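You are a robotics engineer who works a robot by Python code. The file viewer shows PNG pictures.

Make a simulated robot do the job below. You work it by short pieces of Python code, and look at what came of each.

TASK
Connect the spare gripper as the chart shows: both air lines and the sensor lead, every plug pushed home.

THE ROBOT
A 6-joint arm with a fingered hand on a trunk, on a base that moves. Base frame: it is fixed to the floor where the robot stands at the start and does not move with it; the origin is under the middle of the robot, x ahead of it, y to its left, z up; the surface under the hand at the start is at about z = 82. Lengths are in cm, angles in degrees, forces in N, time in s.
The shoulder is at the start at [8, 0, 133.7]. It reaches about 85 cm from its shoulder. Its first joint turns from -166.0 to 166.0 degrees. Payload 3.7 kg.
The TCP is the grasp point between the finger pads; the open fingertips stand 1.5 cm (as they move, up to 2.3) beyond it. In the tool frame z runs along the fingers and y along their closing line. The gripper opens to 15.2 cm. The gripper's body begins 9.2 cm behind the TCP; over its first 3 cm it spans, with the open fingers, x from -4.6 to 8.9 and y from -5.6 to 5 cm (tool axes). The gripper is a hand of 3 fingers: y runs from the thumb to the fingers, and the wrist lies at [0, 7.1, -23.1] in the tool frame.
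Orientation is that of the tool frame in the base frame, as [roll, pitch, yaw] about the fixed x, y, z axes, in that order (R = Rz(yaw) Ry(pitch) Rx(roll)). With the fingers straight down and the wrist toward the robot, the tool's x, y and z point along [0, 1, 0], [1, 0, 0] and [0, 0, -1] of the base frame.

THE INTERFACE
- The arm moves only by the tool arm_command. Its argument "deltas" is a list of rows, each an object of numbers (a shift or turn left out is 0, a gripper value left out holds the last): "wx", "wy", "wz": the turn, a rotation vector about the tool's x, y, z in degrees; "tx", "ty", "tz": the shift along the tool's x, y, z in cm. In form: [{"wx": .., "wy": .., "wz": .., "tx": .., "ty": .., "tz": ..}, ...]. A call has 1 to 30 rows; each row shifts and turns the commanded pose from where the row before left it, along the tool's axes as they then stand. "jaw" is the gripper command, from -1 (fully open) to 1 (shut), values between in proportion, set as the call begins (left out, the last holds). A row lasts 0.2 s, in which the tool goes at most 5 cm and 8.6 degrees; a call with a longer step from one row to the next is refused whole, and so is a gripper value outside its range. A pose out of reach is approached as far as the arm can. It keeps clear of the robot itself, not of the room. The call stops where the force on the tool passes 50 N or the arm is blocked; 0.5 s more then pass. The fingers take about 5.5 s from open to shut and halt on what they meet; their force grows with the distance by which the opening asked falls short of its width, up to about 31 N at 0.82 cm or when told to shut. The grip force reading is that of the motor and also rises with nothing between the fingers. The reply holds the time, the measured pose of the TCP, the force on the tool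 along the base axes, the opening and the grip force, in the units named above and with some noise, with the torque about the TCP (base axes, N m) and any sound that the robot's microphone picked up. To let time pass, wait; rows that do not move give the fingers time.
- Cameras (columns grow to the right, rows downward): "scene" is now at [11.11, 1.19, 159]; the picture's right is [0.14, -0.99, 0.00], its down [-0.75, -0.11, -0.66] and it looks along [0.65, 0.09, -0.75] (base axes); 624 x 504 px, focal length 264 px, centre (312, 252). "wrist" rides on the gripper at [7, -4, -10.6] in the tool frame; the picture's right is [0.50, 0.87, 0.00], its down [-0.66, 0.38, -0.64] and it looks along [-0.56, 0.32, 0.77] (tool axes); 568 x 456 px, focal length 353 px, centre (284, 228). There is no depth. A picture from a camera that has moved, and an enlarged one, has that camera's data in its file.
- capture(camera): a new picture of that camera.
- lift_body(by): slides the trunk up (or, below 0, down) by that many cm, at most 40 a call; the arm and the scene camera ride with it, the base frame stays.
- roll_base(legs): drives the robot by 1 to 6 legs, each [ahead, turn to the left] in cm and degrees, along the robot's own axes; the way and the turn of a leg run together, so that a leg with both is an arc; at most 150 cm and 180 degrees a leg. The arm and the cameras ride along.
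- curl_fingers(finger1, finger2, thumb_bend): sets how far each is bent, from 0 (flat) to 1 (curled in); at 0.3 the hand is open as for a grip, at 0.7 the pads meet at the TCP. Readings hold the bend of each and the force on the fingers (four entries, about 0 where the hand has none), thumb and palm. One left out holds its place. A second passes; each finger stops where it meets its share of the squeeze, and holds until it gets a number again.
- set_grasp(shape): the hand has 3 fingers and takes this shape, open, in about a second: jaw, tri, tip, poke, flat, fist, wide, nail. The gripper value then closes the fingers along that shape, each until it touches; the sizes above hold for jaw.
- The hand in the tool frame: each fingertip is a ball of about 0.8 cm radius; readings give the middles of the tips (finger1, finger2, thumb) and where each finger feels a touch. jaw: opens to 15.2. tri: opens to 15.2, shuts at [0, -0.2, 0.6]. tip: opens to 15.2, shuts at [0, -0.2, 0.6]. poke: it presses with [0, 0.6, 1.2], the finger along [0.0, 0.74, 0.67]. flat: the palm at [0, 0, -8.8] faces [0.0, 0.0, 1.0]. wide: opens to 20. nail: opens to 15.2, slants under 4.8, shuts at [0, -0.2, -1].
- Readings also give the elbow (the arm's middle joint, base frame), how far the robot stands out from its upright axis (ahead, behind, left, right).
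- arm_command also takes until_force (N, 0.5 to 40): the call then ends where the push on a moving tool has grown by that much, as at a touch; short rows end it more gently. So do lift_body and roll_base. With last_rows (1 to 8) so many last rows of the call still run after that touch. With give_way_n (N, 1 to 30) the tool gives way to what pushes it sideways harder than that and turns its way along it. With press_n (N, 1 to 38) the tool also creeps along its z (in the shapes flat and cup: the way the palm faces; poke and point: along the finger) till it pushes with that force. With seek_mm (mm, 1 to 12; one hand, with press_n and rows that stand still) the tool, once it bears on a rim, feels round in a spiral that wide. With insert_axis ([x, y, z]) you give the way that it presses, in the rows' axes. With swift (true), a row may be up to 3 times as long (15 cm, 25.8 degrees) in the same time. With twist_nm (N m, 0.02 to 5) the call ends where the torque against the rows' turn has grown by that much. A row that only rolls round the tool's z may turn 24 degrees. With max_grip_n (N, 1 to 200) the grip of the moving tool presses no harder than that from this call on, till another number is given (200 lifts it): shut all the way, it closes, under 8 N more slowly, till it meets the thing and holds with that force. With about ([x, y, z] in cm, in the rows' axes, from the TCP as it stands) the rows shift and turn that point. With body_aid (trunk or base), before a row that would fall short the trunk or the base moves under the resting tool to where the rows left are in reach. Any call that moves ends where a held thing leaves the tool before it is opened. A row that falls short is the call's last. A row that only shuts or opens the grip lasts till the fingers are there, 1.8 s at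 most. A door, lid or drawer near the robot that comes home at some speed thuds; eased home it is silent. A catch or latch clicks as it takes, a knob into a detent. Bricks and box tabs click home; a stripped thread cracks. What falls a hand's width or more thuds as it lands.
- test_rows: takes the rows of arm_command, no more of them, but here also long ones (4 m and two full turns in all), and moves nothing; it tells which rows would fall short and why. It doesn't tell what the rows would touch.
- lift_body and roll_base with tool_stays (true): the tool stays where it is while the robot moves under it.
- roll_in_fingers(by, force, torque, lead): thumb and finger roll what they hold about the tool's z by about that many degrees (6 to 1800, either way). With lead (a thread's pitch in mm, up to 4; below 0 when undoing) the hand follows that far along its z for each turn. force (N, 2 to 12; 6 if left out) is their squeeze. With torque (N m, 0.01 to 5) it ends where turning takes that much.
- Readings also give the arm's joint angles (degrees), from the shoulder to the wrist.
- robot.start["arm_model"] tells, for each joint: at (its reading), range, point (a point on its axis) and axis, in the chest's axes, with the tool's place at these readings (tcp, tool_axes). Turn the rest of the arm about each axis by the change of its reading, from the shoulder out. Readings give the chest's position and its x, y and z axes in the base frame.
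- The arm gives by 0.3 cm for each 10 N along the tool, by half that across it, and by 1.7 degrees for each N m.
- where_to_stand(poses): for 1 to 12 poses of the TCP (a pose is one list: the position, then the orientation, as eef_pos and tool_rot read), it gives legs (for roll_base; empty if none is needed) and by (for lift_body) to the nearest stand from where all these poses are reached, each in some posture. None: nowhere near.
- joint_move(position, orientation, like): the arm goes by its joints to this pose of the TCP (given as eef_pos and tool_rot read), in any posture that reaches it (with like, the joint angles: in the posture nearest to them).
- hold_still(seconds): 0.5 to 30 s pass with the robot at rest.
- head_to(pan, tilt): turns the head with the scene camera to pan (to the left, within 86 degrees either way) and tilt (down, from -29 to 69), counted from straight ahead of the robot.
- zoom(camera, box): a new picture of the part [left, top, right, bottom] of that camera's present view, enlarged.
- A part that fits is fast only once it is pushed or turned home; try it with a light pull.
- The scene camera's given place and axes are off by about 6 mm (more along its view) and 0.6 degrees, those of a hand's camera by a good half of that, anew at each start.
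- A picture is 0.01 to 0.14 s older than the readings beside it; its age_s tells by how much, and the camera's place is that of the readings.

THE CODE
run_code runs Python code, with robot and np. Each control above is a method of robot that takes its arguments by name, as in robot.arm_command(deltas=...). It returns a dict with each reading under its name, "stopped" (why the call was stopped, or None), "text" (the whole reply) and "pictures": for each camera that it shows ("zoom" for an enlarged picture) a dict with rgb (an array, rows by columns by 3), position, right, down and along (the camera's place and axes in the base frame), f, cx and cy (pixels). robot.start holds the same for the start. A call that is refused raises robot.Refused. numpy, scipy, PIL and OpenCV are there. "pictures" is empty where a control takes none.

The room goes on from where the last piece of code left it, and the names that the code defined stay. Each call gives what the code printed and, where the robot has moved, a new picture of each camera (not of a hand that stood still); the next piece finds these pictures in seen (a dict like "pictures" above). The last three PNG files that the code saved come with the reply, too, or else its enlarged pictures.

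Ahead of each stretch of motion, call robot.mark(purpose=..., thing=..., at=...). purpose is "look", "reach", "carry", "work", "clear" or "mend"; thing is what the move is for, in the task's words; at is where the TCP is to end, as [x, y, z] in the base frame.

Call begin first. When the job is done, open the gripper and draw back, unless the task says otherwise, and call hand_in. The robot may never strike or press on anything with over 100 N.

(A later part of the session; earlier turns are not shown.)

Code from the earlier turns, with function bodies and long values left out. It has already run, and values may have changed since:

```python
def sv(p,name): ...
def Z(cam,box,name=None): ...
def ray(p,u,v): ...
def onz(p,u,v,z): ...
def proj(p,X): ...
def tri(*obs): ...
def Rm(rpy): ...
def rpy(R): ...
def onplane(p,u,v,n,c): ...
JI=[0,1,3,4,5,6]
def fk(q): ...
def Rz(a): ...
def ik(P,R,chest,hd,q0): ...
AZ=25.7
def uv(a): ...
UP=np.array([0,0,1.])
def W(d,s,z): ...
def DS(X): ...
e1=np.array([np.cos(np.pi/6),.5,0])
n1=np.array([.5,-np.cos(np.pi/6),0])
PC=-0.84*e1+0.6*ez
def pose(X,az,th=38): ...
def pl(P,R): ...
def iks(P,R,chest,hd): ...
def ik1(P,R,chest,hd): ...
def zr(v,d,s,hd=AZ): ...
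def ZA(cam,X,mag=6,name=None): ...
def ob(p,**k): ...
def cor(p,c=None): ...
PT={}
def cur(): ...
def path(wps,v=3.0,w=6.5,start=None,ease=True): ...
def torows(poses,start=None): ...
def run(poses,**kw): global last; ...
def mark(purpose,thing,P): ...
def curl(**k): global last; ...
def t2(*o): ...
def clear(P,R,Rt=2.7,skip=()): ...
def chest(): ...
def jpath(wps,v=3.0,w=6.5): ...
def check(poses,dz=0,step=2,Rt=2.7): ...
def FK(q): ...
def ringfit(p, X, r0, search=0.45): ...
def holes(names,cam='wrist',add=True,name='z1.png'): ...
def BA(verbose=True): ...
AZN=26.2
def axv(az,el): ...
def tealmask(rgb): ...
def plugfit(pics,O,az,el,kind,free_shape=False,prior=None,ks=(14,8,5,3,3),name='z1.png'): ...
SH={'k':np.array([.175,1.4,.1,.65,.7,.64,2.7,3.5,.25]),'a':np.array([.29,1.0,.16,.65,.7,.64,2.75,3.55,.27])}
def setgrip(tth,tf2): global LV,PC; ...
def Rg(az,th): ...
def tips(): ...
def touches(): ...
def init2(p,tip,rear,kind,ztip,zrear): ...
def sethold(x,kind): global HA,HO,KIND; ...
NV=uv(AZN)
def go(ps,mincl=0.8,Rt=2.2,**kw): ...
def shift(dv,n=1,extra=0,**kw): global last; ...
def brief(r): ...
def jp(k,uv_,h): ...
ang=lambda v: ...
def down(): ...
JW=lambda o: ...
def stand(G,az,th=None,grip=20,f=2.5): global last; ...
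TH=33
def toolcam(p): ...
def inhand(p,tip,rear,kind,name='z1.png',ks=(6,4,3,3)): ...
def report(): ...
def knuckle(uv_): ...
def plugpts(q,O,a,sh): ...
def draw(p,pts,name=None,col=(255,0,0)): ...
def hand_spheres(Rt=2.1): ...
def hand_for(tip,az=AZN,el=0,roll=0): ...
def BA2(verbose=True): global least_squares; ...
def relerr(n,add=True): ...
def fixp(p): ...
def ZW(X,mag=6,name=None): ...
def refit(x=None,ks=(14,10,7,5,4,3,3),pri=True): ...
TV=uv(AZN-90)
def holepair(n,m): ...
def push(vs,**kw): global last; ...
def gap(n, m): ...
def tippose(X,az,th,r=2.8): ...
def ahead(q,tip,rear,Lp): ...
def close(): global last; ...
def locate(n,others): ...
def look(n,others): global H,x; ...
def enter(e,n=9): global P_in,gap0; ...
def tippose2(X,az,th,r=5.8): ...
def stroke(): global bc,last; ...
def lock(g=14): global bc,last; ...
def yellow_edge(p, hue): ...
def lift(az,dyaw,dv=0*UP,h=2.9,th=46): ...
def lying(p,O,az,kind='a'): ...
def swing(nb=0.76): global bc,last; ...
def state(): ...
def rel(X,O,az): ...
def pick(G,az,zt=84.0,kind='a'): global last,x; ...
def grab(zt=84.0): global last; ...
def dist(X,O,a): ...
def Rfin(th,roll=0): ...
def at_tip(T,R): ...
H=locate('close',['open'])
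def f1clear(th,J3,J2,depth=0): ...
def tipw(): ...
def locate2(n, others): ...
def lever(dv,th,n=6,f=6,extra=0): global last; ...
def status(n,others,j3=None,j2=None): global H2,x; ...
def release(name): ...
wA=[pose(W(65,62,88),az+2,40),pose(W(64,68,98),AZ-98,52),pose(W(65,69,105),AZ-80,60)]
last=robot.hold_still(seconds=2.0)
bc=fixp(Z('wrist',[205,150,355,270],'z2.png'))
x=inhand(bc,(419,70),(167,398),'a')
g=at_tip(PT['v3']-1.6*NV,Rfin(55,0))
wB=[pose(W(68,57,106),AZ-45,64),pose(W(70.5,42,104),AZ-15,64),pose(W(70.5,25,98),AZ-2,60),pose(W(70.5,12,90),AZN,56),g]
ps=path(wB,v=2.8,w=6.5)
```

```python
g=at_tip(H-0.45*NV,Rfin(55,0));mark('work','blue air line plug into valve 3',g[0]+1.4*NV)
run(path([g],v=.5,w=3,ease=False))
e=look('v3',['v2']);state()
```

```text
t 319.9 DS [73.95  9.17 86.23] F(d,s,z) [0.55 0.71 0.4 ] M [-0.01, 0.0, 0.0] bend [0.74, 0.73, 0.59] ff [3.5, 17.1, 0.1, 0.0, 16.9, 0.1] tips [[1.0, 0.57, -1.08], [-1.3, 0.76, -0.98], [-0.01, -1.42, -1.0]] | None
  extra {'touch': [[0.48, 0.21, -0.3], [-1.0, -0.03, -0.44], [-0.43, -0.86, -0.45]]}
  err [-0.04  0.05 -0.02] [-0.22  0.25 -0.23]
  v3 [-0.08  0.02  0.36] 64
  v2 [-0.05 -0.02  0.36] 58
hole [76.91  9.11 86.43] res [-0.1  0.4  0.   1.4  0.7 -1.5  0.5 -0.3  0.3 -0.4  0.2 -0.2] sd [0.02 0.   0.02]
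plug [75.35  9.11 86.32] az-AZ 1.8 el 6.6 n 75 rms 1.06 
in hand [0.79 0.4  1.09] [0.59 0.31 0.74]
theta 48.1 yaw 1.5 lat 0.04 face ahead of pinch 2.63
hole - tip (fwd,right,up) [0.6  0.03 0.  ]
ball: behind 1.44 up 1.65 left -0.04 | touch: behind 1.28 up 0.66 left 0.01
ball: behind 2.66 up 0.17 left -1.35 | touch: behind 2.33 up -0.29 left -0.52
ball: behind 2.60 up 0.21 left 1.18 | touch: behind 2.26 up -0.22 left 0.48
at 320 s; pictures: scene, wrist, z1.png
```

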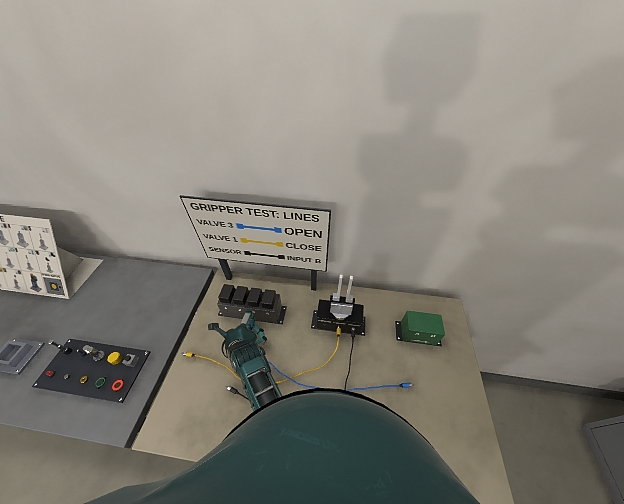

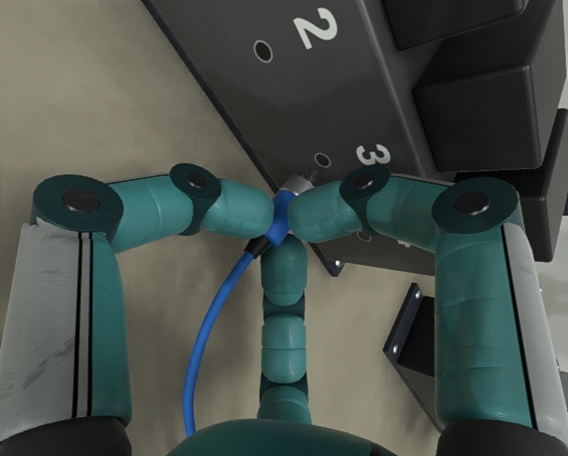

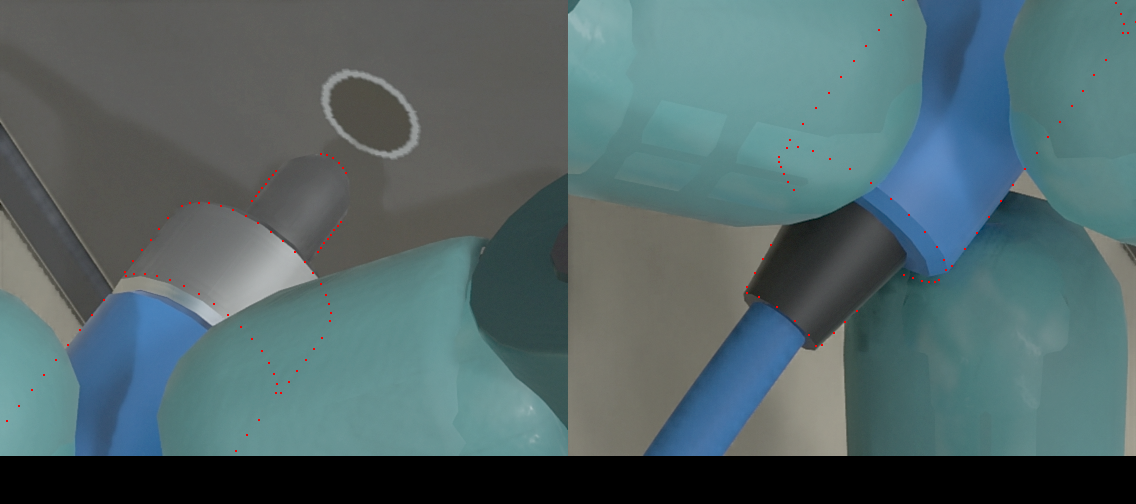

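```python
push([0.15*NV+e[1]*TV*0.5+e[2]*UP]+[0.15*NV]*7,until_force=4)
status('v3',['v2'],(363,180),(470,202))
```

```text
t 322.4 DS [74.79  9.27 86.34] F(d,s,z) [-0.17  0.36  0.5 ] M [0.0, 0.02, 0.05] bend [0.74, 0.73, 0.59] ff [7.8, 20.4, 0.1, 0.0, 20.4, 0.0] tips [[0.83, 0.49, -1.15], [-1.3, 0.76, -0.98], [-0.01, -1.42, -1.0]] | stopped in row 8: the force on the tool changed by as much as was asked; the commanded pose now lies on the row's line, as far along as the tool got
  extra {'touch': [[0.41, 0.2, -0.31], [-1.02, 0.02, -0.52], [-0.43, -0.88, -0.47]]}
  moved [0.84 0.1  0.11]
plug [76.16  9.31 86.29] az-AZ 2.2 el 6.5 n 56 rms 1.21 
in hand [0.63 0.42 1.15] [0.59 0.3  0.75]
theta 48.3 yaw 1.9 lat -0.06 face ahead of pinch 2.59
gap face to socket 0.8
ball: behind 1.58 up 1.69 left 0.04 | touch: behind 1.29 up 0.75 left 0.08
ball: behind 2.63 up 0.30 left -1.26 | touch: behind 2.34 up -0.10 left -0.48
ball: behind 2.54 up 0.34 left 1.27 | touch: behind 2.23 up -0.09 left 0.60
  link up 3.3 right 0.0 clear 0.50
  link up 5.0 right 0.0 clear 0.86
  link up 6.6 right 0.0 clear 1.22
at 322 s; pictures: scene, wrist, z1.png
```

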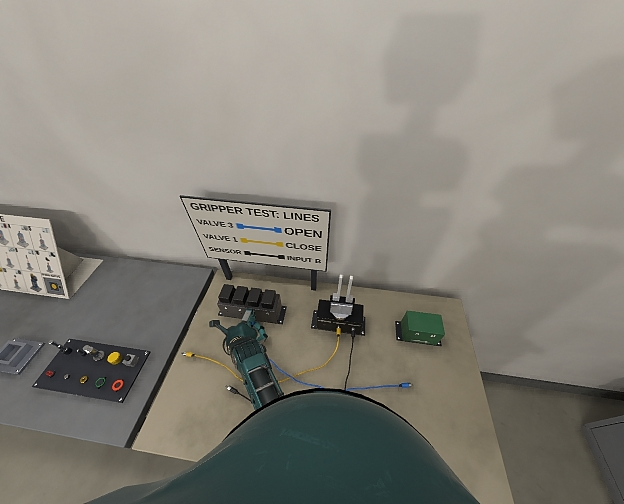

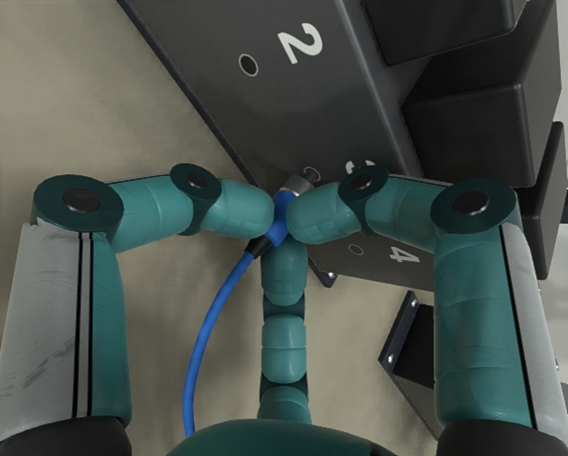

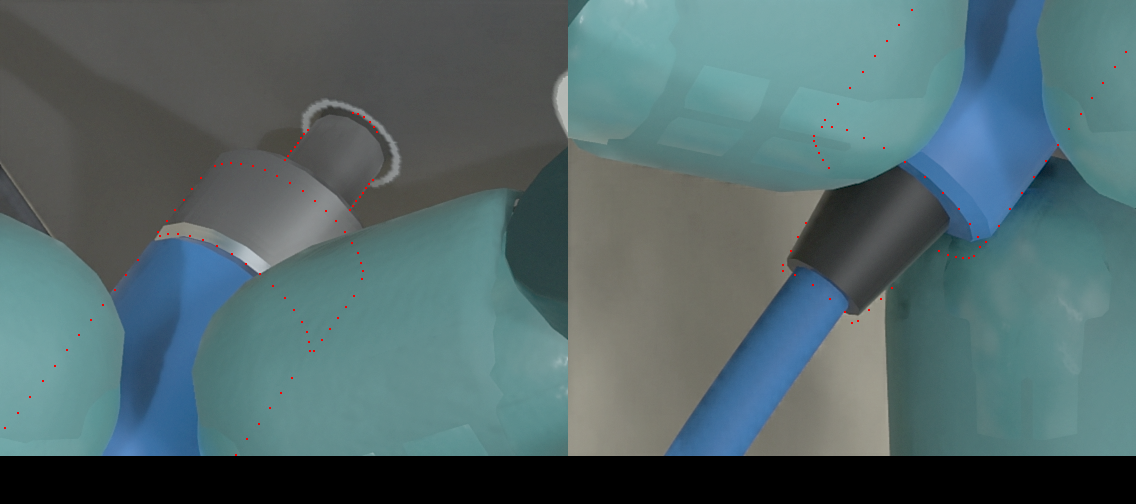

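```python
lever(0.42*UP-0.04*TV,61,n=7,f=7)
w=robot.capture(camera='wrist')['pictures']['wrist']
status('v3',['v2'])
```

```text
t 324.4 DS [75.    9.11 86.6 ] F(d,s,z) [-5.28 -0.1  -1.3 ] M [0.0, 0.06, 0.01] bend [0.75, 0.73, 0.59] ff [5.1, 21.7, 0.0, 0.0, 22.4, 0.1] tips [[0.79, 0.54, -1.06], [-1.19, 0.66, -1.06], [-0.01, -1.42, -1.0]] | None
  extra {'touch': [[0.27, 0.18, -0.4], [-1.01, 0.06, -0.57], [-0.24, -0.91, -0.54]]}
  pivot moved [ 0.24 -0.15  0.17]
plug [75.87  8.98 86.7 ] az-AZ -4.7 el -2.0 n 33 rms 1.23 
in hand [0.51 0.16 0.71] [0.35 0.31 0.88]
theta 62.5 yaw -5.5 lat 0.25 face ahead of pinch 2.1
gap face to socket 1.07
ball: behind 1.35 up 1.20 left -0.19 | touch: behind 1.06 up 0.34 left -0.14
ball: behind 2.00 up -0.26 left -1.29 | touch: behind 1.69 up -0.61 left -0.68
ball: behind 2.19 up -0.31 left 1.11 | touch: behind 1.70 up -0.47 left 0.55
at 325 s; pictures: scene, wrist, z1.png
```

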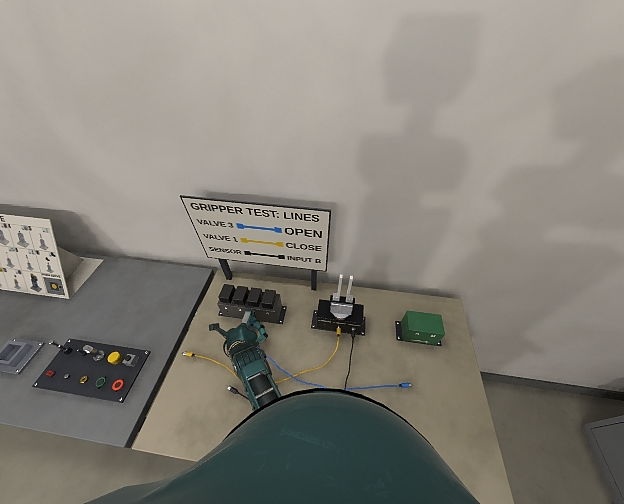

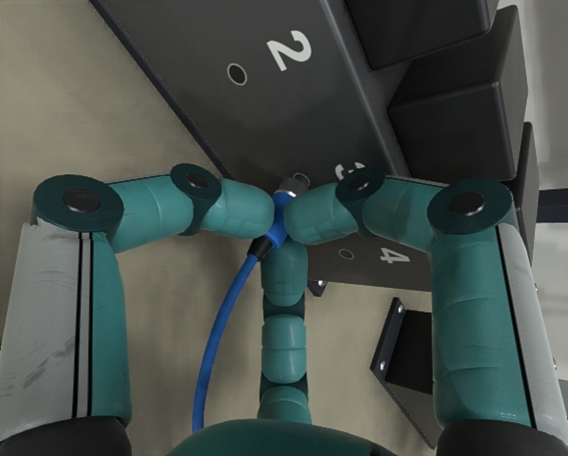

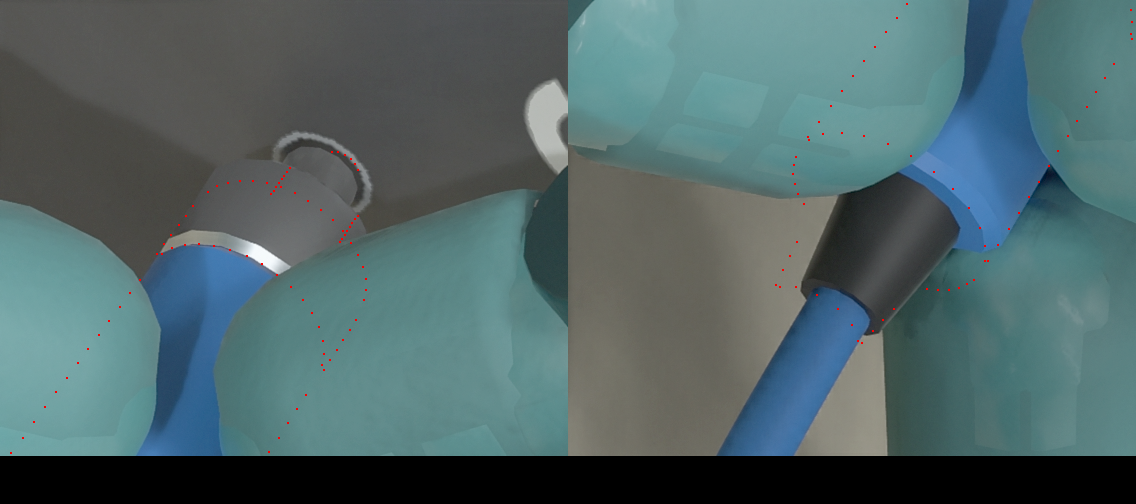

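```python
push([0.15*NV+0.06*UP]*3+[0.15*NV]*7,until_force=16)
pf=ZW(H-.5*NV,6,'z0.png')
```

```text
t 327.1 DS [75.75  9.1  86.65] F(d,s,z) [-12.58  -0.62  -2.3 ] M [0.04, -0.05, -0.01] bend [0.76, 0.73, 0.59] ff [11.8, 17.8, 0.0, 0.1, 19.3, 0.0] tips [[0.75, 0.45, -1.35], [-1.3, 0.77, -1.22], [-0.03, -1.45, -1.15]] | None
  extra {'touch': [[0.23, 0.07, -0.59], [-0.99, 0.15, -0.63], [-0.27, -0.9, -0.64]], 'heard': 'snap'}
  moved [ 0.75 -0.02  0.05]
at 327 s; pictures: scene, wrist, z0.png
```

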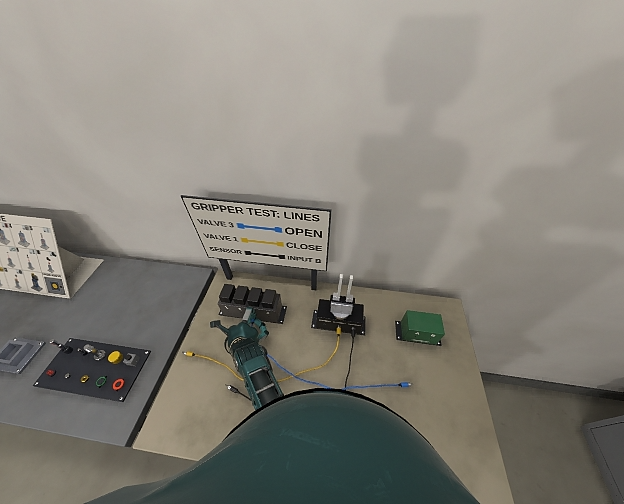

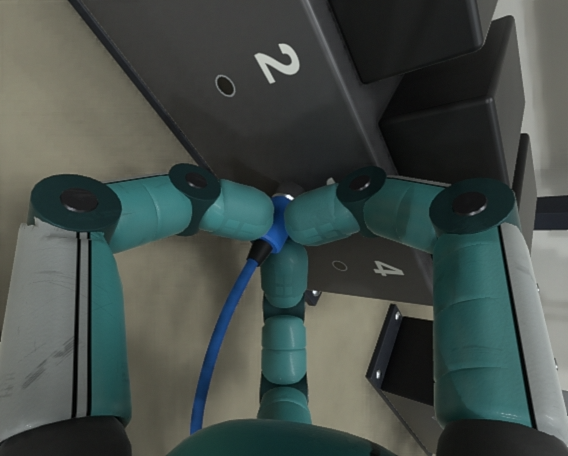

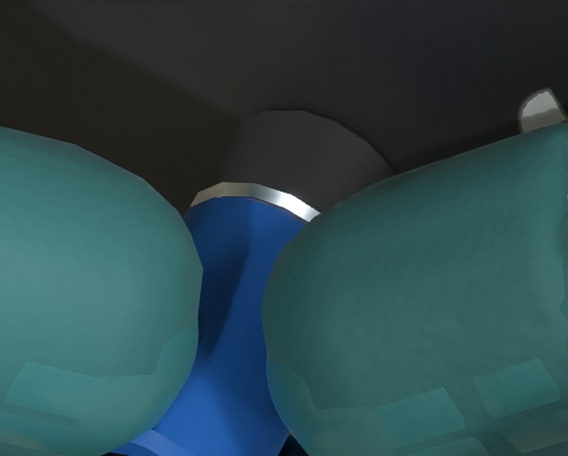

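```python
push([-0.4*NV-0.03*UP]*4+[0*NV]*2)
pf=ZW(H-.5*NV,6,'z0.png')
```

```text
t 328.7 DS [75.72  9.12 87.  ] F(d,s,z) [ 7.97 -0.34 -1.66] M [0.02, 0.01, -0.02] bend [0.77, 0.72, 0.59] ff [9.1, 18.6, 0.1, 0.0, 19.3, 0.0] tips [[0.47, 0.28, -1.39], [-1.27, 0.59, -0.83], [-0.01, -1.39, -1.08]] | None
  extra {'touch': [[-0.01, -0.03, -0.77], [-1.05, 0.04, -0.31], [-0.42, -0.86, -0.44]]}
  moved [-0.03  0.02  0.35]
at 329 s; pictures: scene, wrist, z0.png
```

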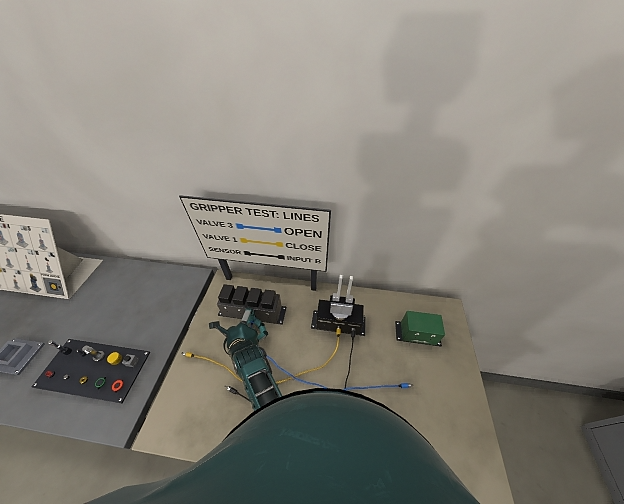

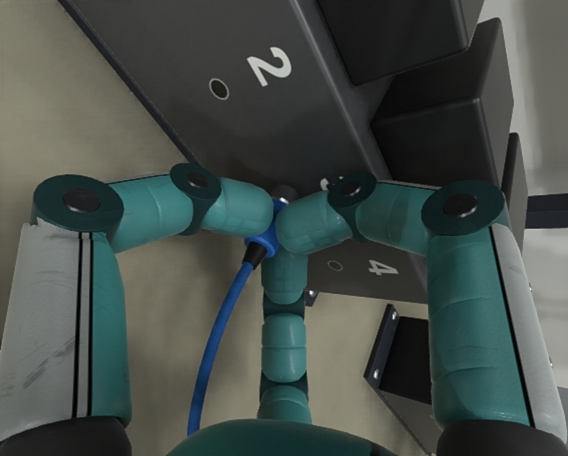

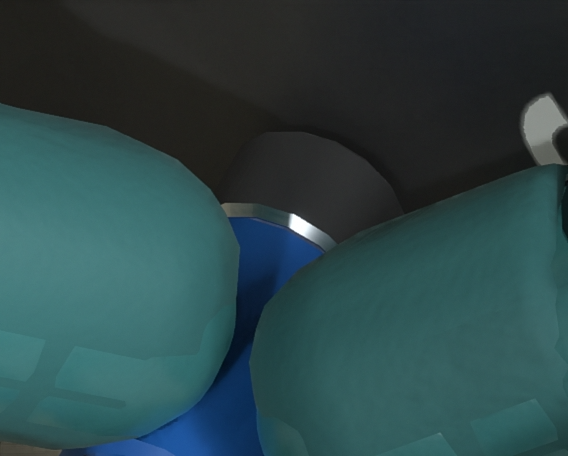

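```python
release('blue air line plug')
sp=Z('scene',[170,330,240,386],'z0.png')
```

```text
t 332.2 DS [73.36  9.35 90.38] F(d,s,z) [0.23 0.44 0.  ] M [0.03, -0.01, -0.02] bend [0.69, 0.69, 0.55] ff [0.1, 0.0, 0.0, 0.0, 0.0, 0.0] tips [[1.82, 1.14, -0.98], [-1.77, 1.12, -0.9], [-0.03, -2.06, -0.99]] | None
  moved [-2.35  0.23  3.38]
at 332 s; pictures: scene, wrist, z0.png
```

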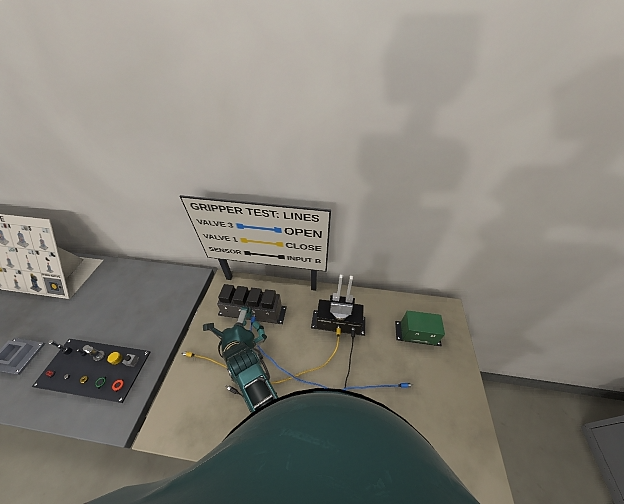

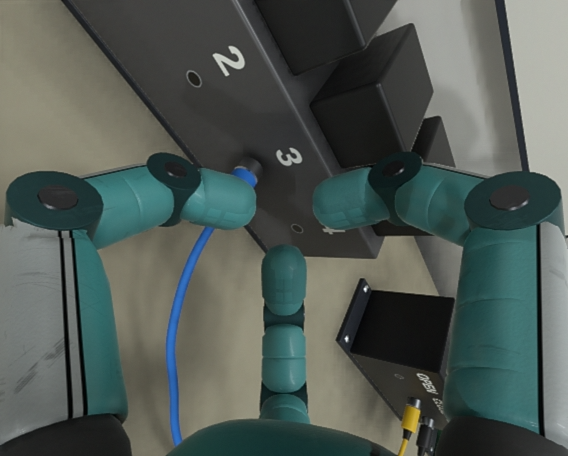

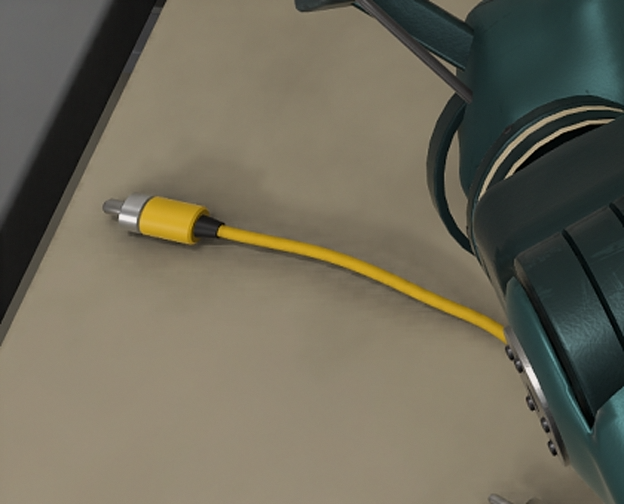

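```python
O,az,el=init2(sp,(104,206),(221,231),'a',82.62,82.62);print(DS(O),az-AZ)
G=O-2.33*uv(az);ch,hd=chest();print(ch)
for dz in (0,-2,-4,-6,-8,-10):
    print(dz,[ (np.round(q[JI]).astype(int).tolist(),float(round(e,2))) for q,e in (ik1(*g_,ch+[0,0,dz],hd) for g_ in (pose(G+UP*.3,az,TH),pose(G+UP*2,az,TH),at_tip(PT['v1'],Rfin(46,0))))])
```

```text
len 4.550470524439998
[ 62.63 -10.47  82.62] 86.37865256535933
[ 38.59 -20.11 142.6 ]
0 [([-46, 45, 14, 32, -76, -3], 0.96), ([-45, 47, 14, 32, -79, -3], 0.18), ([-47, 18, 67, 12, -46, 87], 0.0)]
-2 [([-45, 47, 14, 32, -79, -3], 0.04), ([-45, 39, 34, 31, -90, 4], 0.0), ([-47, 17, 72, 11, -51, 88], 0.0)]
-4 [([-45, 39, 36, 31, -92, 5], 0.0), ([-45, 36, 44, 31, -97, 8], 0.0), ([-47, 17, 77, 10, -55, 89], 0.0)]
-6 [([-45, 36, 45, 31, -98, 8], 0.0), ([-45, 35, 51, 32, -102, 11], 0.0), ([-47, 17, 82, 10, -59, 90], 0.0)]
-8 [([-45, 35, 52, 32, -102, 11], 0.0), ([-45, 34, 57, 32, -106, 14], 0.0), ([-47, 17, 86, 9, -64, 91], 0.0)]
-10 [([-45, 34, 58, 33, -107, 14], 0.0), ([-45, 34, 62, 33, -110, 16], 0.0), ([-47, 18, 89, 9, -68, 92], 0.0)]
at 332 s; pictures: none, as the robot has not moved
```

```python
mark('reach','yellow air line plug',pose(G+UP*.4,az,TH)[0])
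ps=path([pose(W(67,2,91.5),AZ+40,48),pose(G+UP*7.9,az,TH)],v=2.4,w=7);check(ps,Rt=2.1,step=3)
go(ps,Rt=2.1)
w=fixp(robot.capture(camera='wrist')['pictures']['wrist'])
```

```text
0 [71.6  8.8 90.4] [-42.  -2.  93.  12. -43.  74.] 0.0 ((3.1, 'f1J3', 'sol'), (6.5, 'f2J3'))
3 [69.   5.2 91.2] [-37.  -0.  97.  30. -63.  52.] 0.0 ((5.5, 'f1J3', 'sol'), (7.5, 'f2J3'))
6 [66.6  1.2 91.5] [-37.   7.  92.  37. -82.  38.] 0.0 ((7.7, 'f2J3', 'valve'), (7.9, 'f2J3'))
9 [64.5 -3.1 91.3] [-40.  17.  80.  37. -95.  27.] 0.0 ((8.4, 'f2J2', 'valve'), (7.8, 'thJ3'))
12 [62.8 -7.2 90.7] [ -44.   31.   58.   33. -102.   14.] 0.0 ((8.3, 'f2J2', 'valve'), (7.4, 'thJ3'))
14 [62.5 -8.1 90.5] [ -45.   35.   51.   32. -101.   11.] 0.0 ((8.3, 'f2J2', 'valve'), (7.3, 'thJ3'))
every row is in reach
t 335.7 DS [62.46 -9.62 90.29] F(d,s,z) [ 0.22 -0.    0.6 ] M [0.02, -0.01, 0.02] bend [0.69, 0.69, 0.55] ff [0.0, 0.0, 0.0, 0.1, 0.1, 0.0] tips [[1.82, 1.14, -0.98], [-1.77, 1.12, -0.9], [-0.03, -2.06, -0.99]] | None
  err [-0.11 -0.23  0.19] [0.02 0.17 0.02]
at 336 s; pictures: scene, wrist
```

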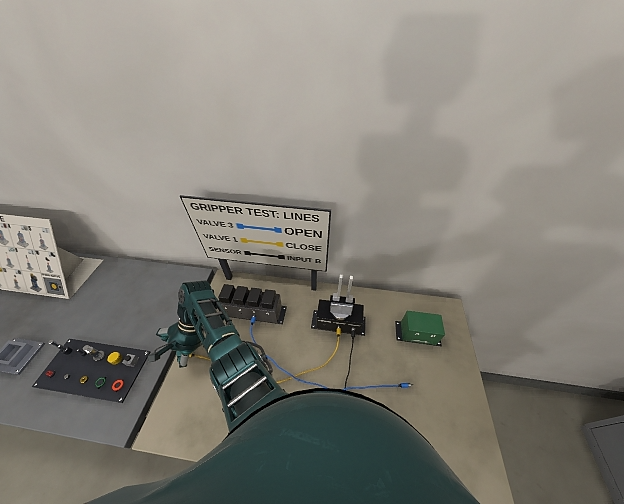

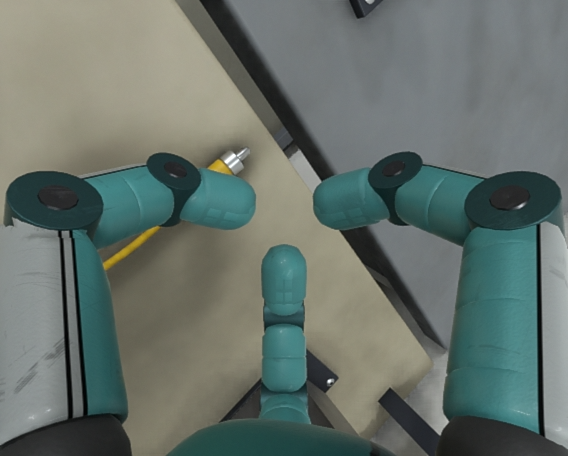

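```python
def sl(p,u):
    q=cor(p);A=DS(onz(q,*u,82));B=DS(onz(q,*u,86));return A[1],(B[1]-A[1])/4,A[0]
a_,b_=sl(w,(275,80)),sl(sp,(60,125));zz=(b_[0]-a_[0])/(a_[1]-b_[1]);print(a_,b_,'edge z',82+zz,'s',a_[0]+a_[1]*zz)
print('our edge',DS(onz(cor(w),235,83,82)))
if a_[0]+a_[1]*zz<-14 or zz<2:
    last=robot.lift_body(by=-6,until_force=8);brief(last)
    yp=fixp(Z('wrist',[175,110,385,278],'z0.png'))
```

```text
(np.float64(-15.60837865456528), np.float64(0.40794992653296624), np.float64(61.02822570658954)) (np.float64(-14.740953468409737), np.float64(0.5640493119902499), np.float64(65.50585757508004)) edge z 76.44312235045338 s -17.875306483450508
our edge [ 59.65 -13.58  82.  ]
t 339.9 DS [62.46 -9.52 84.26] F(d,s,z) [0.27 0.13 0.5 ] M [0.0, 0.03, 0.03] bend [0.69, 0.69, 0.55] ff [0.0, 0.0, 0.1, 0.0, 0.0, 0.0] tips [[1.82, 1.14, -0.98], [-1.77, 1.12, -0.9], [-0.03, -2.06, -0.99]] | None
at 340 s; pictures: scene, wrist, z0.png
```

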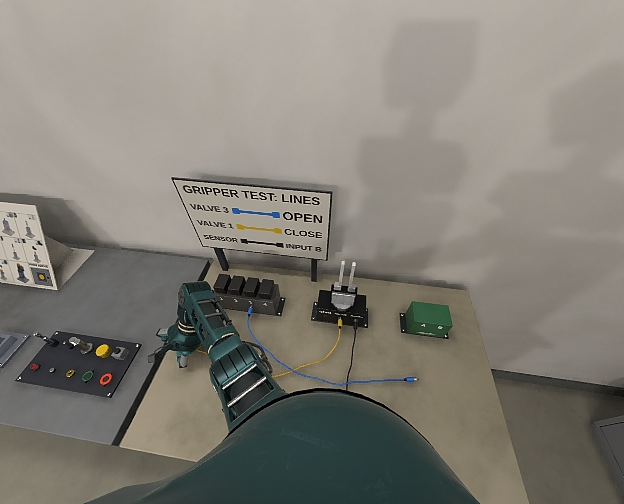

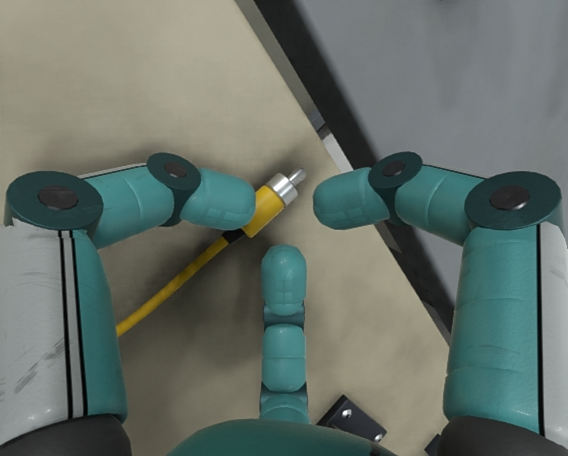

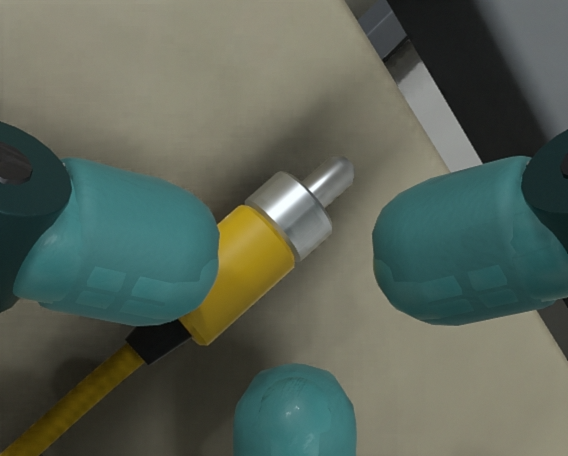

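```python
def pick(O,az,kind='a',want=2.33,zt=84.1):
    global last,x
    G=O-want*uv(az)
    ps=path([pose(G+UP*1.15,az,TH),pose(G+UP*.58,az,TH)],v=.5,w=2.5,ease=False)
    last=robot.arm_command(deltas=torows(ps),max_grip_n=20,until_force=6);brief(last)
    if last['stopped']: return False
    x=lying(fixp(Z('wrist',[205,140,367,270])),O,az,kind)
    P,R=cur();ah=(x[:3]-P-R@PC)@uv(az)
    if abs(ah-want)>.3 or abs((x[:3]-P-R@PC)@uv(az+90))>.35: return False
    if abs(ah-want)>.07: shift((ah-want)*uv(az)-.03*UP,1)
    last=robot.arm_command(deltas=[{}]*3,press_n=2.5,insert_axis=down());brief(last)
    x=lying(fixp(Z('wrist',[205,140,367,270])),x[:3],x[3],kind)
    P,R=cur();ah=(x[:3]-P-R@PC)@uv(az)
    if abs(ah-want)>.11: return False
    return grab(zt)
def grab(zt=84.1):
    global last
    close()
    if min(last['finger forces'][1],last['finger forces'][4])<1: return False
    P,R=cur();X=P+R@np.array([-0.61,-0.35,-0.97])
    shift(UP*(zt-X[2]),2)
    if min(last['finger forces'][1],last['finger forces'][4])<.5: return False
    last=robot.arm_command(deltas=[{}]*2,jaw=1.0,max_grip_n=20);brief(last);print(tips())
    Z('wrist',[205,150,355,270],'z0.png')
    return min(last['finger forces'][1],last['finger forces'][4])>6 and max(last['finger forces'])<25
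O,az,el=init2(yp,(349,163),(136,353),'a',82.62,82.62);print(DS(O),az-AZ)
print(pick(O,az))
```

```text
len 4.536305789499595
[ 62.64 -10.7   82.62] 86.14724708456784
t 340.9 DS [62.65 -9.61 82.81] F(d,s,z) [-0.53  0.63  0.7 ] M [-0.04, -0.06, -0.02] bend [0.69, 0.69, 0.55] ff [0.0, 1.6, 0.0, 0.0, 0.0, 0.1] tips [[1.82, 1.14, -0.98], [-1.84, 1.15, -1.0], [-0.03, -2.06, -0.99]] | None
  extra {'touch': [None, [-4.18, 1.99, -0.83], None]}
plug [ 62.61 -10.67  82.6 ] az-AZ 85.8 el -1.3 n 112 rms 1.28 
face ahead 2.3 plug left of pinch 0.14 yaw rel. hand -0.8
t 341.8 DS [62.59 -9.62 82.72] F(d,s,z) [0.5  0.16 2.06] M [-0.04, -0.02, -0.01] bend [0.69, 0.7, 0.56] ff [0.0, 1.7, 0.0, 0.1, 1.2, 0.0] tips [[1.82, 1.14, -0.98], [-1.67, 0.94, -1.08], [-0.03, -2.06, -0.99]] | None
  extra {'touch': [None, [-4.1, 1.99, -0.95], [-0.39, -4.48, -0.76]]}
plug [ 62.44 -10.64  82.84] az-AZ 87.1 el 1.5 n 104 rms 1.23 
face ahead 2.26 plug left of pinch 0.19 yaw rel. hand 0.6
t 343.5 DS [62.66 -9.54 82.63] F(d,s,z) [0.2  0.6  2.61] M [-0.04, -0.1, -0.05] bend [0.74, 0.72, 0.59] ff [1.9, 7.7, 0.0, 0.0, 4.2, 0.0] tips [[1.03, 0.61, -1.26], [-1.29, 0.73, -0.94], [-0.08, -1.49, -1.1]] | None
  extra {'touch': [[0.52, 0.41, -0.55], [-1.0, 0.07, -0.55], [-0.44, -0.91, -0.72]]}
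1.39 5.1 [[62.69 -9.86 84.34]
 [63.86 -8.32 83.01]
 [61.33 -8.34 83.11]] [array([62.77, -9.79, 83.45]), array([63.15, -8.51, 82.64]), array([62.02, -8.49, 82.78])]
t 344.3 DS [62.58 -9.57 83.48] F(d,s,z) [ 0.05  0.36 -0.4 ] M [-0.02, 0.0, 0.01] bend [0.74, 0.72, 0.58] ff [0.0, 1.9, 0.0, 0.0, 2.0, 0.0] tips [[1.03, 0.61, -1.26], [-1.29, 0.73, -0.94], [0.04, -1.53, -0.96]] | None
  extra {'touch': [None, [-1.04, 0.04, -0.73], [-0.42, -0.9, -0.75]]}
t 345.2 DS [62.59 -9.6  83.46] F(d,s,z) [-0.22  0.06 -0.49] M [-0.03, 0.02, -0.01] bend [0.78, 0.73, 0.59] ff [3.6, 10.9, 0.0, 0.0, 10.9, 0.0] tips [[0.44, 0.34, -1.72], [-1.29, 0.73, -0.94], [0.02, -1.41, -1.01]] | None
  extra {'touch': [[-0.24, -0.06, -1.06], [-1.03, -0.06, -0.49], [-0.46, -0.87, -0.56]]}
[[62.64 -9.11 85.2 ]
 [63.79 -8.37 83.83]
 [61.29 -8.55 83.93]]
True
at 345 s; pictures: scene, wrist, z1.png, z0.png
```

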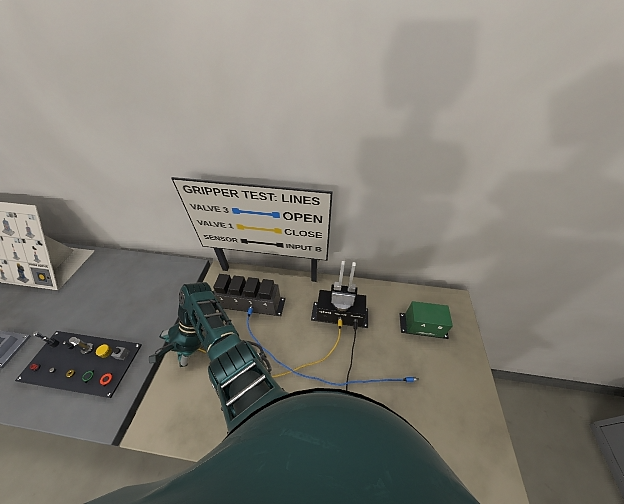

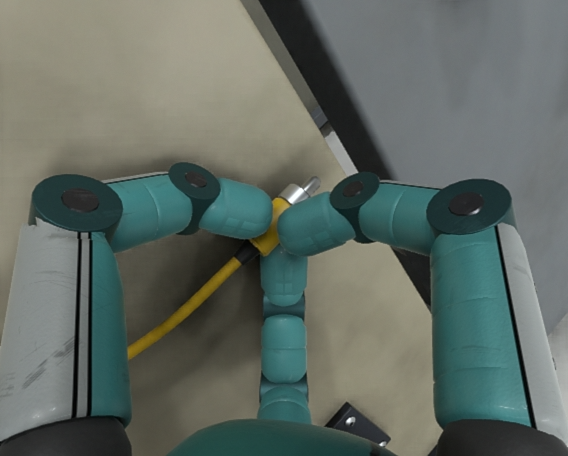

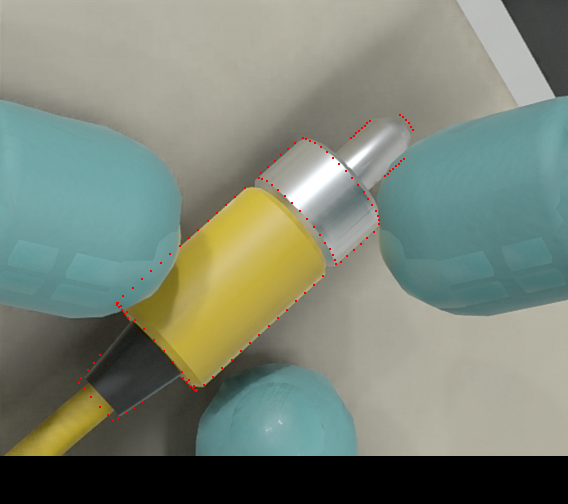

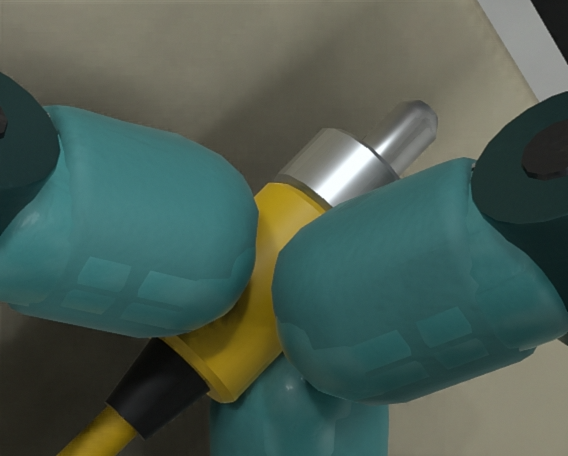

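```python
bc=fixp(Z('wrist',[205,150,355,270]))
x=inhand(bc,(429,107),(125,420),'a',name='z2.png');state()
ROLL=0
g=at_tip(PT['v1']-1.6*NV,Rfin(49,0))
mark('carry','yellow air line plug to valve 1',g[0])
ps=path([pose(W(63.2,-7.6,85.6),az-12,36),pose(W(67,-3.5,87.2),AZ+38,44),g],v=1.8,w=6.5);check(ps,Rt=1.5,step=3)
if go(ps,Rt=1.5):
    e=look('v1',['v2']);state()
```

```text
len 4.56 theta 39.3
plug [ 62.67 -10.56  83.39] az-AZ 86.3 el -6.6 n 64 rms 1.23 
in hand [0.67 0.4  0.59] [0.67 0.38 0.64]
theta 39.7 yaw 0.1 lat 0.01 face ahead of pinch 2.15
ball: behind 1.65 up 1.63 left -0.07 | touch: behind 1.83 up 0.62 left -0.06
ball: behind 2.15 up 0.20 left -1.27 | touch: behind 1.99 up -0.25 left -0.45
ball: behind 2.14 up 0.30 left 1.24 | touch: behind 1.97 up -0.14 left 0.53
0 [62.7 -8.2 84.4] [ -45.   33.   53.   33. -100.   13.] 0.0 ((8.7, 'f2J2', 'valve'), (1.3, 'f2J3'))
3 [64.  -6.7 86.2] [-44.  23.  74.  37. -95.  31.] 0.0 ((8.9, 'f2J2', 'valve'), (3.1, 'thJ3'))
6 [66.  -4.4 87.1] [-43.  15.  86.  35. -85.  46.] 0.0 ((8.4, 'f2J3', 'valve'), (3.8, 'thJ3'))
9 [68.3 -2.6 87.1] [-45.  12.  90.  28. -72.  61.] 0.0 ((5.8, 'f1J3', 'valve'), (3.8, 'f2J3'))
12 [70.9 -1.  86.6] [-48.  12.  87.  14. -60.  82.] 0.0 ((3.1, 'f1J3', 'valve'), (3.2, 'f2J3'))
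15 [72.2 -0.4 86.1] [-50.  14.  83.   6. -55.  93.] 0.0 ((1.9, 'f1J3', 'valve'), (2.8, 'thJ3'))
every row is in reach
t 349.0 DS [73.65 -0.51 86.25] F(d,s,z) [-0.23 -0.44 -0.8 ] M [-0.01, 0.0, -0.01] bend [0.75, 0.73, 0.59] ff [4.4, 15.4, 0.1, 0.1, 15.1, 0.1] tips [[0.93, 0.53, -1.25], [-1.22, 0.74, -0.98], [0.02, -1.41, -1.01]] | None
  extra {'touch': [[0.35, 0.07, -0.52], [-1.01, 0.02, -0.48], [-0.38, -0.86, -0.57]]}
  err [ 0.16 -0.14  0.18] [0.11 0.04 0.42]
  v1 [-0.24  0.17  0.35] 63
  v2 [-0.05 -0.6   0.35] 1
hole [77.12 -0.54 86.47] res [ 0.2  1.1  0.3  0.   0.   0.  -0.   0.   0.2] sd [0.1  0.02 0.09]
plug [74.7  -0.62 86.38] az-AZ 6.4 el 10.1 n 53 rms 1.31 
in hand [0.73 0.31 0.7 ] [0.72 0.31 0.62]
theta 38.8 yaw 5.4 lat -0.06 face ahead of pinch 2.22
hole - tip (fwd,right,up) [ 1.47  0.2  -0.08]
ball: behind 1.01 up 1.69 left -0.09 | touch: behind 1.11 up 0.67 left 0.02
ball: behind 2.32 up 0.39 left -1.34 | touch: behind 2.08 up -0.11 left -0.62
ball: behind 2.11 up 0.41 left 1.14 | touch: behind 1.95 up 0.02 left 0.46
at 349 s; pictures: scene, wrist, z2.png, z1.png
```

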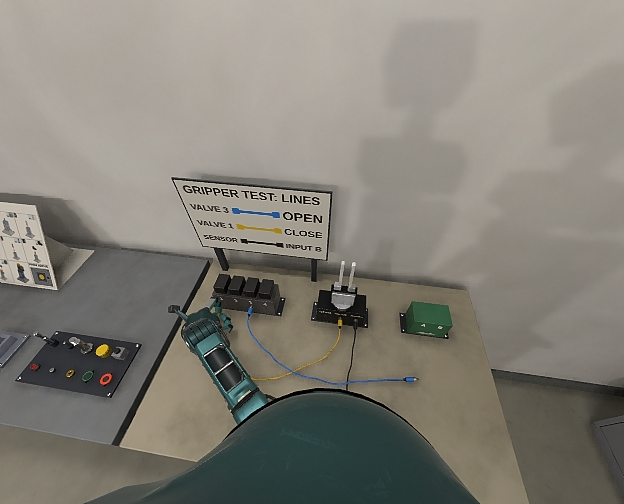

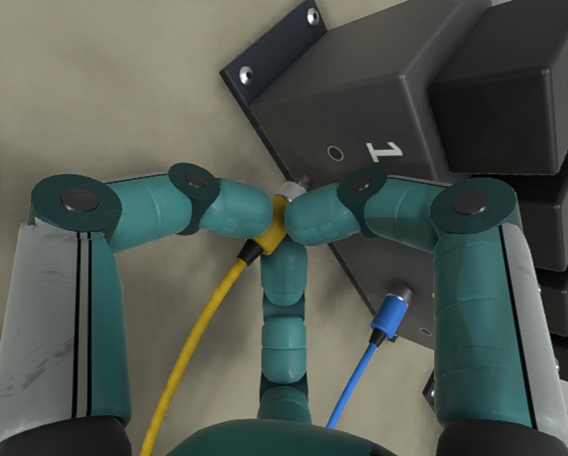

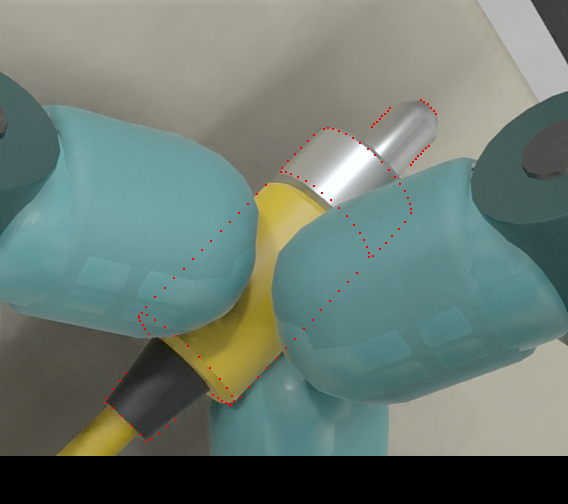

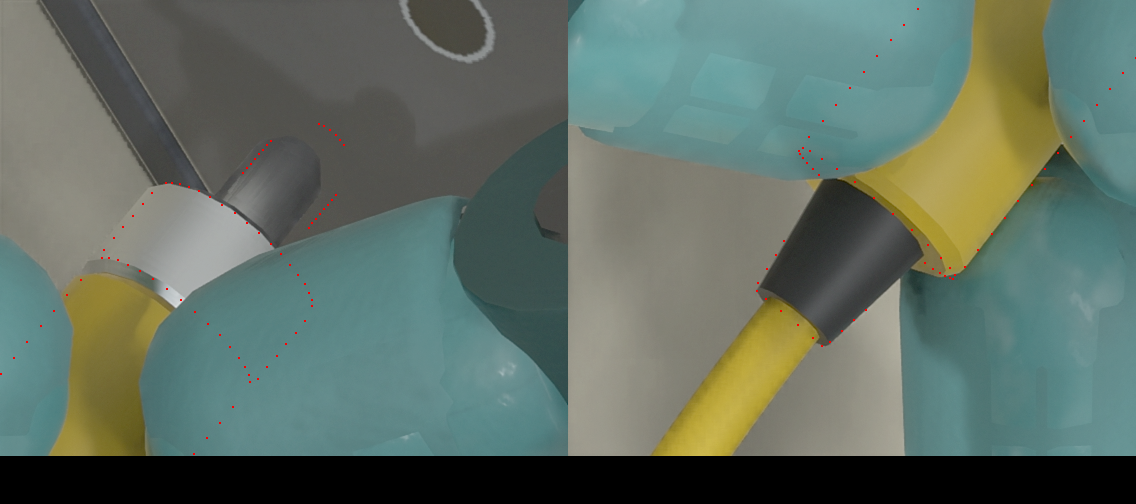

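```python
w=fixp(robot.capture(camera='wrist')['pictures']['wrist'])
def reinit(p,tip,rear):
    q=toolcam(p);ft=np.array(last['fingertips']);c=(ft[1]+ft[2])@n1/2
    A=onplane(q,*tip,n1,c);B=onplane(q,*rear,n1,c);a=(A-B)/np.linalg.norm(A-B)
    print('len',round(np.linalg.norm(A-B),2),'theta',round(np.degrees(np.arctan2(a[2],a@e1)),1))
    P,R=cur();O=P+R@(A-a*SH[KIND][1]);aw=R@a
    return refit(np.r_[O,np.degrees(np.arctan2(aw[1],aw[0])),np.degrees(np.arcsin(aw[2]))])
reinit(w,(306.5,176),(244,262));knuckle((361,184));state()
H=locate('v1',['v4'])
```

```text
len 4.56 theta 53.1
plug [74.71 -0.55 86.16] az-AZ 1.9 el 1.4 n 72 rms 1.22 
in hand [0.56 0.3  0.86] [0.59 0.32 0.74]
theta 47.6 yaw 1.0 lat 0.0 face ahead of pinch 2.26
J3 [ 3.18 -1.6 ] face ahead of J3 centre 0.09 of tip centre 1.26
ball: behind 1.26 up 1.75 left -0.02 | touch: behind 1.21 up 0.71 left 0.09
ball: behind 2.27 up 0.27 left -1.27 | touch: behind 2.00 up -0.20 left -0.54
ball: behind 2.25 up 0.29 left 1.21 | touch: behind 1.98 up -0.06 left 0.53
  v1 [-0.24  0.17  0.35] 66
  v4 [-0.66 -0.11 -0.  ] 38
hole [77.21 -0.46 86.36] res [ 0.9  0.9 -0.4  4.4  2.2 -3.9 -0.5  0.2  1.   0.8 -0.2] sd [0.06 0.02 0.06]
at 349 s; pictures: z1.png
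```

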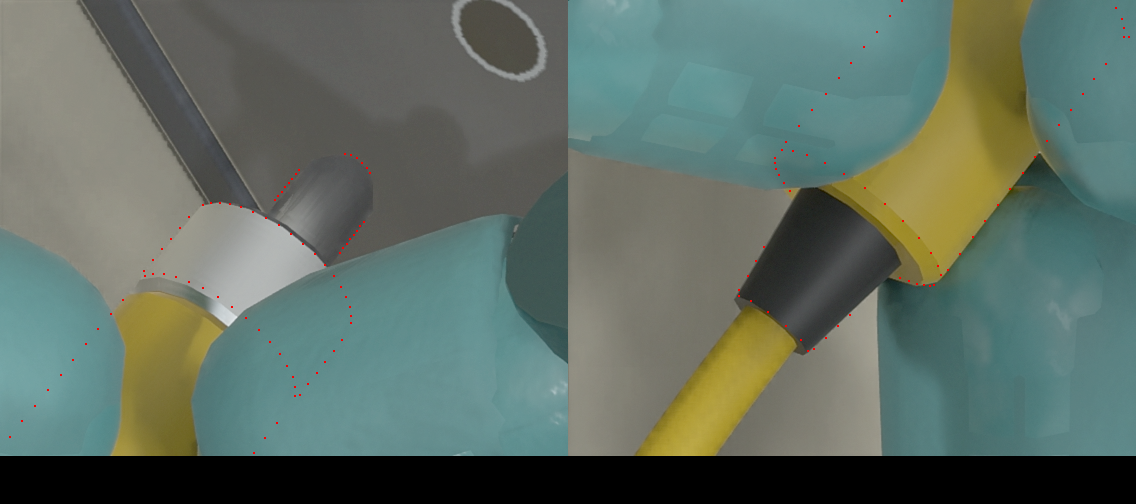

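```python
H=locate('v1',[])
g=at_tip(H-0.6*NV,Rfin(57,0));mark('work','yellow air line plug into valve 1',g[0]+1.6*NV)
run(path([g],v=.5,w=3,ease=False))
e=look('v1',[]);state()
p4=ZW(PT['v4'],6,'z0.png');p2=ZW(PT['v2'],6,'z2.png')
```

```text
v1 [-0.24  0.17  0.35] 65
hole [77.12 -0.54 86.47] res [ 0.2  1.1  0.2  0.   0.   0.  -0.   0.   0.2] sd [0.1  0.02 0.09]
t 350.1 DS [74.25 -0.43 86.38] F(d,s,z) [-0.41 -0.53 -1.4 ] M [0.0, -0.03, -0.01] bend [0.75, 0.73, 0.59] ff [4.1, 15.5, 0.1, 0.0, 15.1, 0.0] tips [[0.93, 0.53, -1.25], [-1.22, 0.74, -0.98], [0.02, -1.41, -1.01]] | None
  extra {'touch': [[0.28, 0.11, -0.46], [-0.97, 0.08, -0.53], [-0.33, -0.88, -0.63]]}
  err [-0.25  0.05  0.13] [-0.02 -0.14 -0.22]
  v1 [-0.08  0.06  0.36] 69
hole [76.98 -0.49 86.51] res [-0.4  0.5  0.5  0.   0.   0.  -0.   0.   0.8] sd [0.1  0.02 0.08]
plug [75.38 -0.4  86.41] az-AZ 1.6 el 10.9 n 66 rms 1.36 
in hand [0.53 0.35 0.93] [0.61 0.33 0.72]
theta 46.2 yaw 1.3 lat -0.07 face ahead of pinch 2.3
hole - tip (fwd,right,up) [ 0.65 -0.06 -0.08]
ball: behind 1.27 up 1.82 left 0.04 | touch: behind 1.23 up 0.71 left 0.08
ball: behind 2.32 up 0.36 left -1.21 | touch: behind 2.06 up -0.03 left -0.52
ball: behind 2.28 up 0.38 left 1.27 | touch: behind 2.05 up 0.09 left 0.64
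at 350 s; pictures: scene, wrist, z1.png, z0.png, z2.png
```

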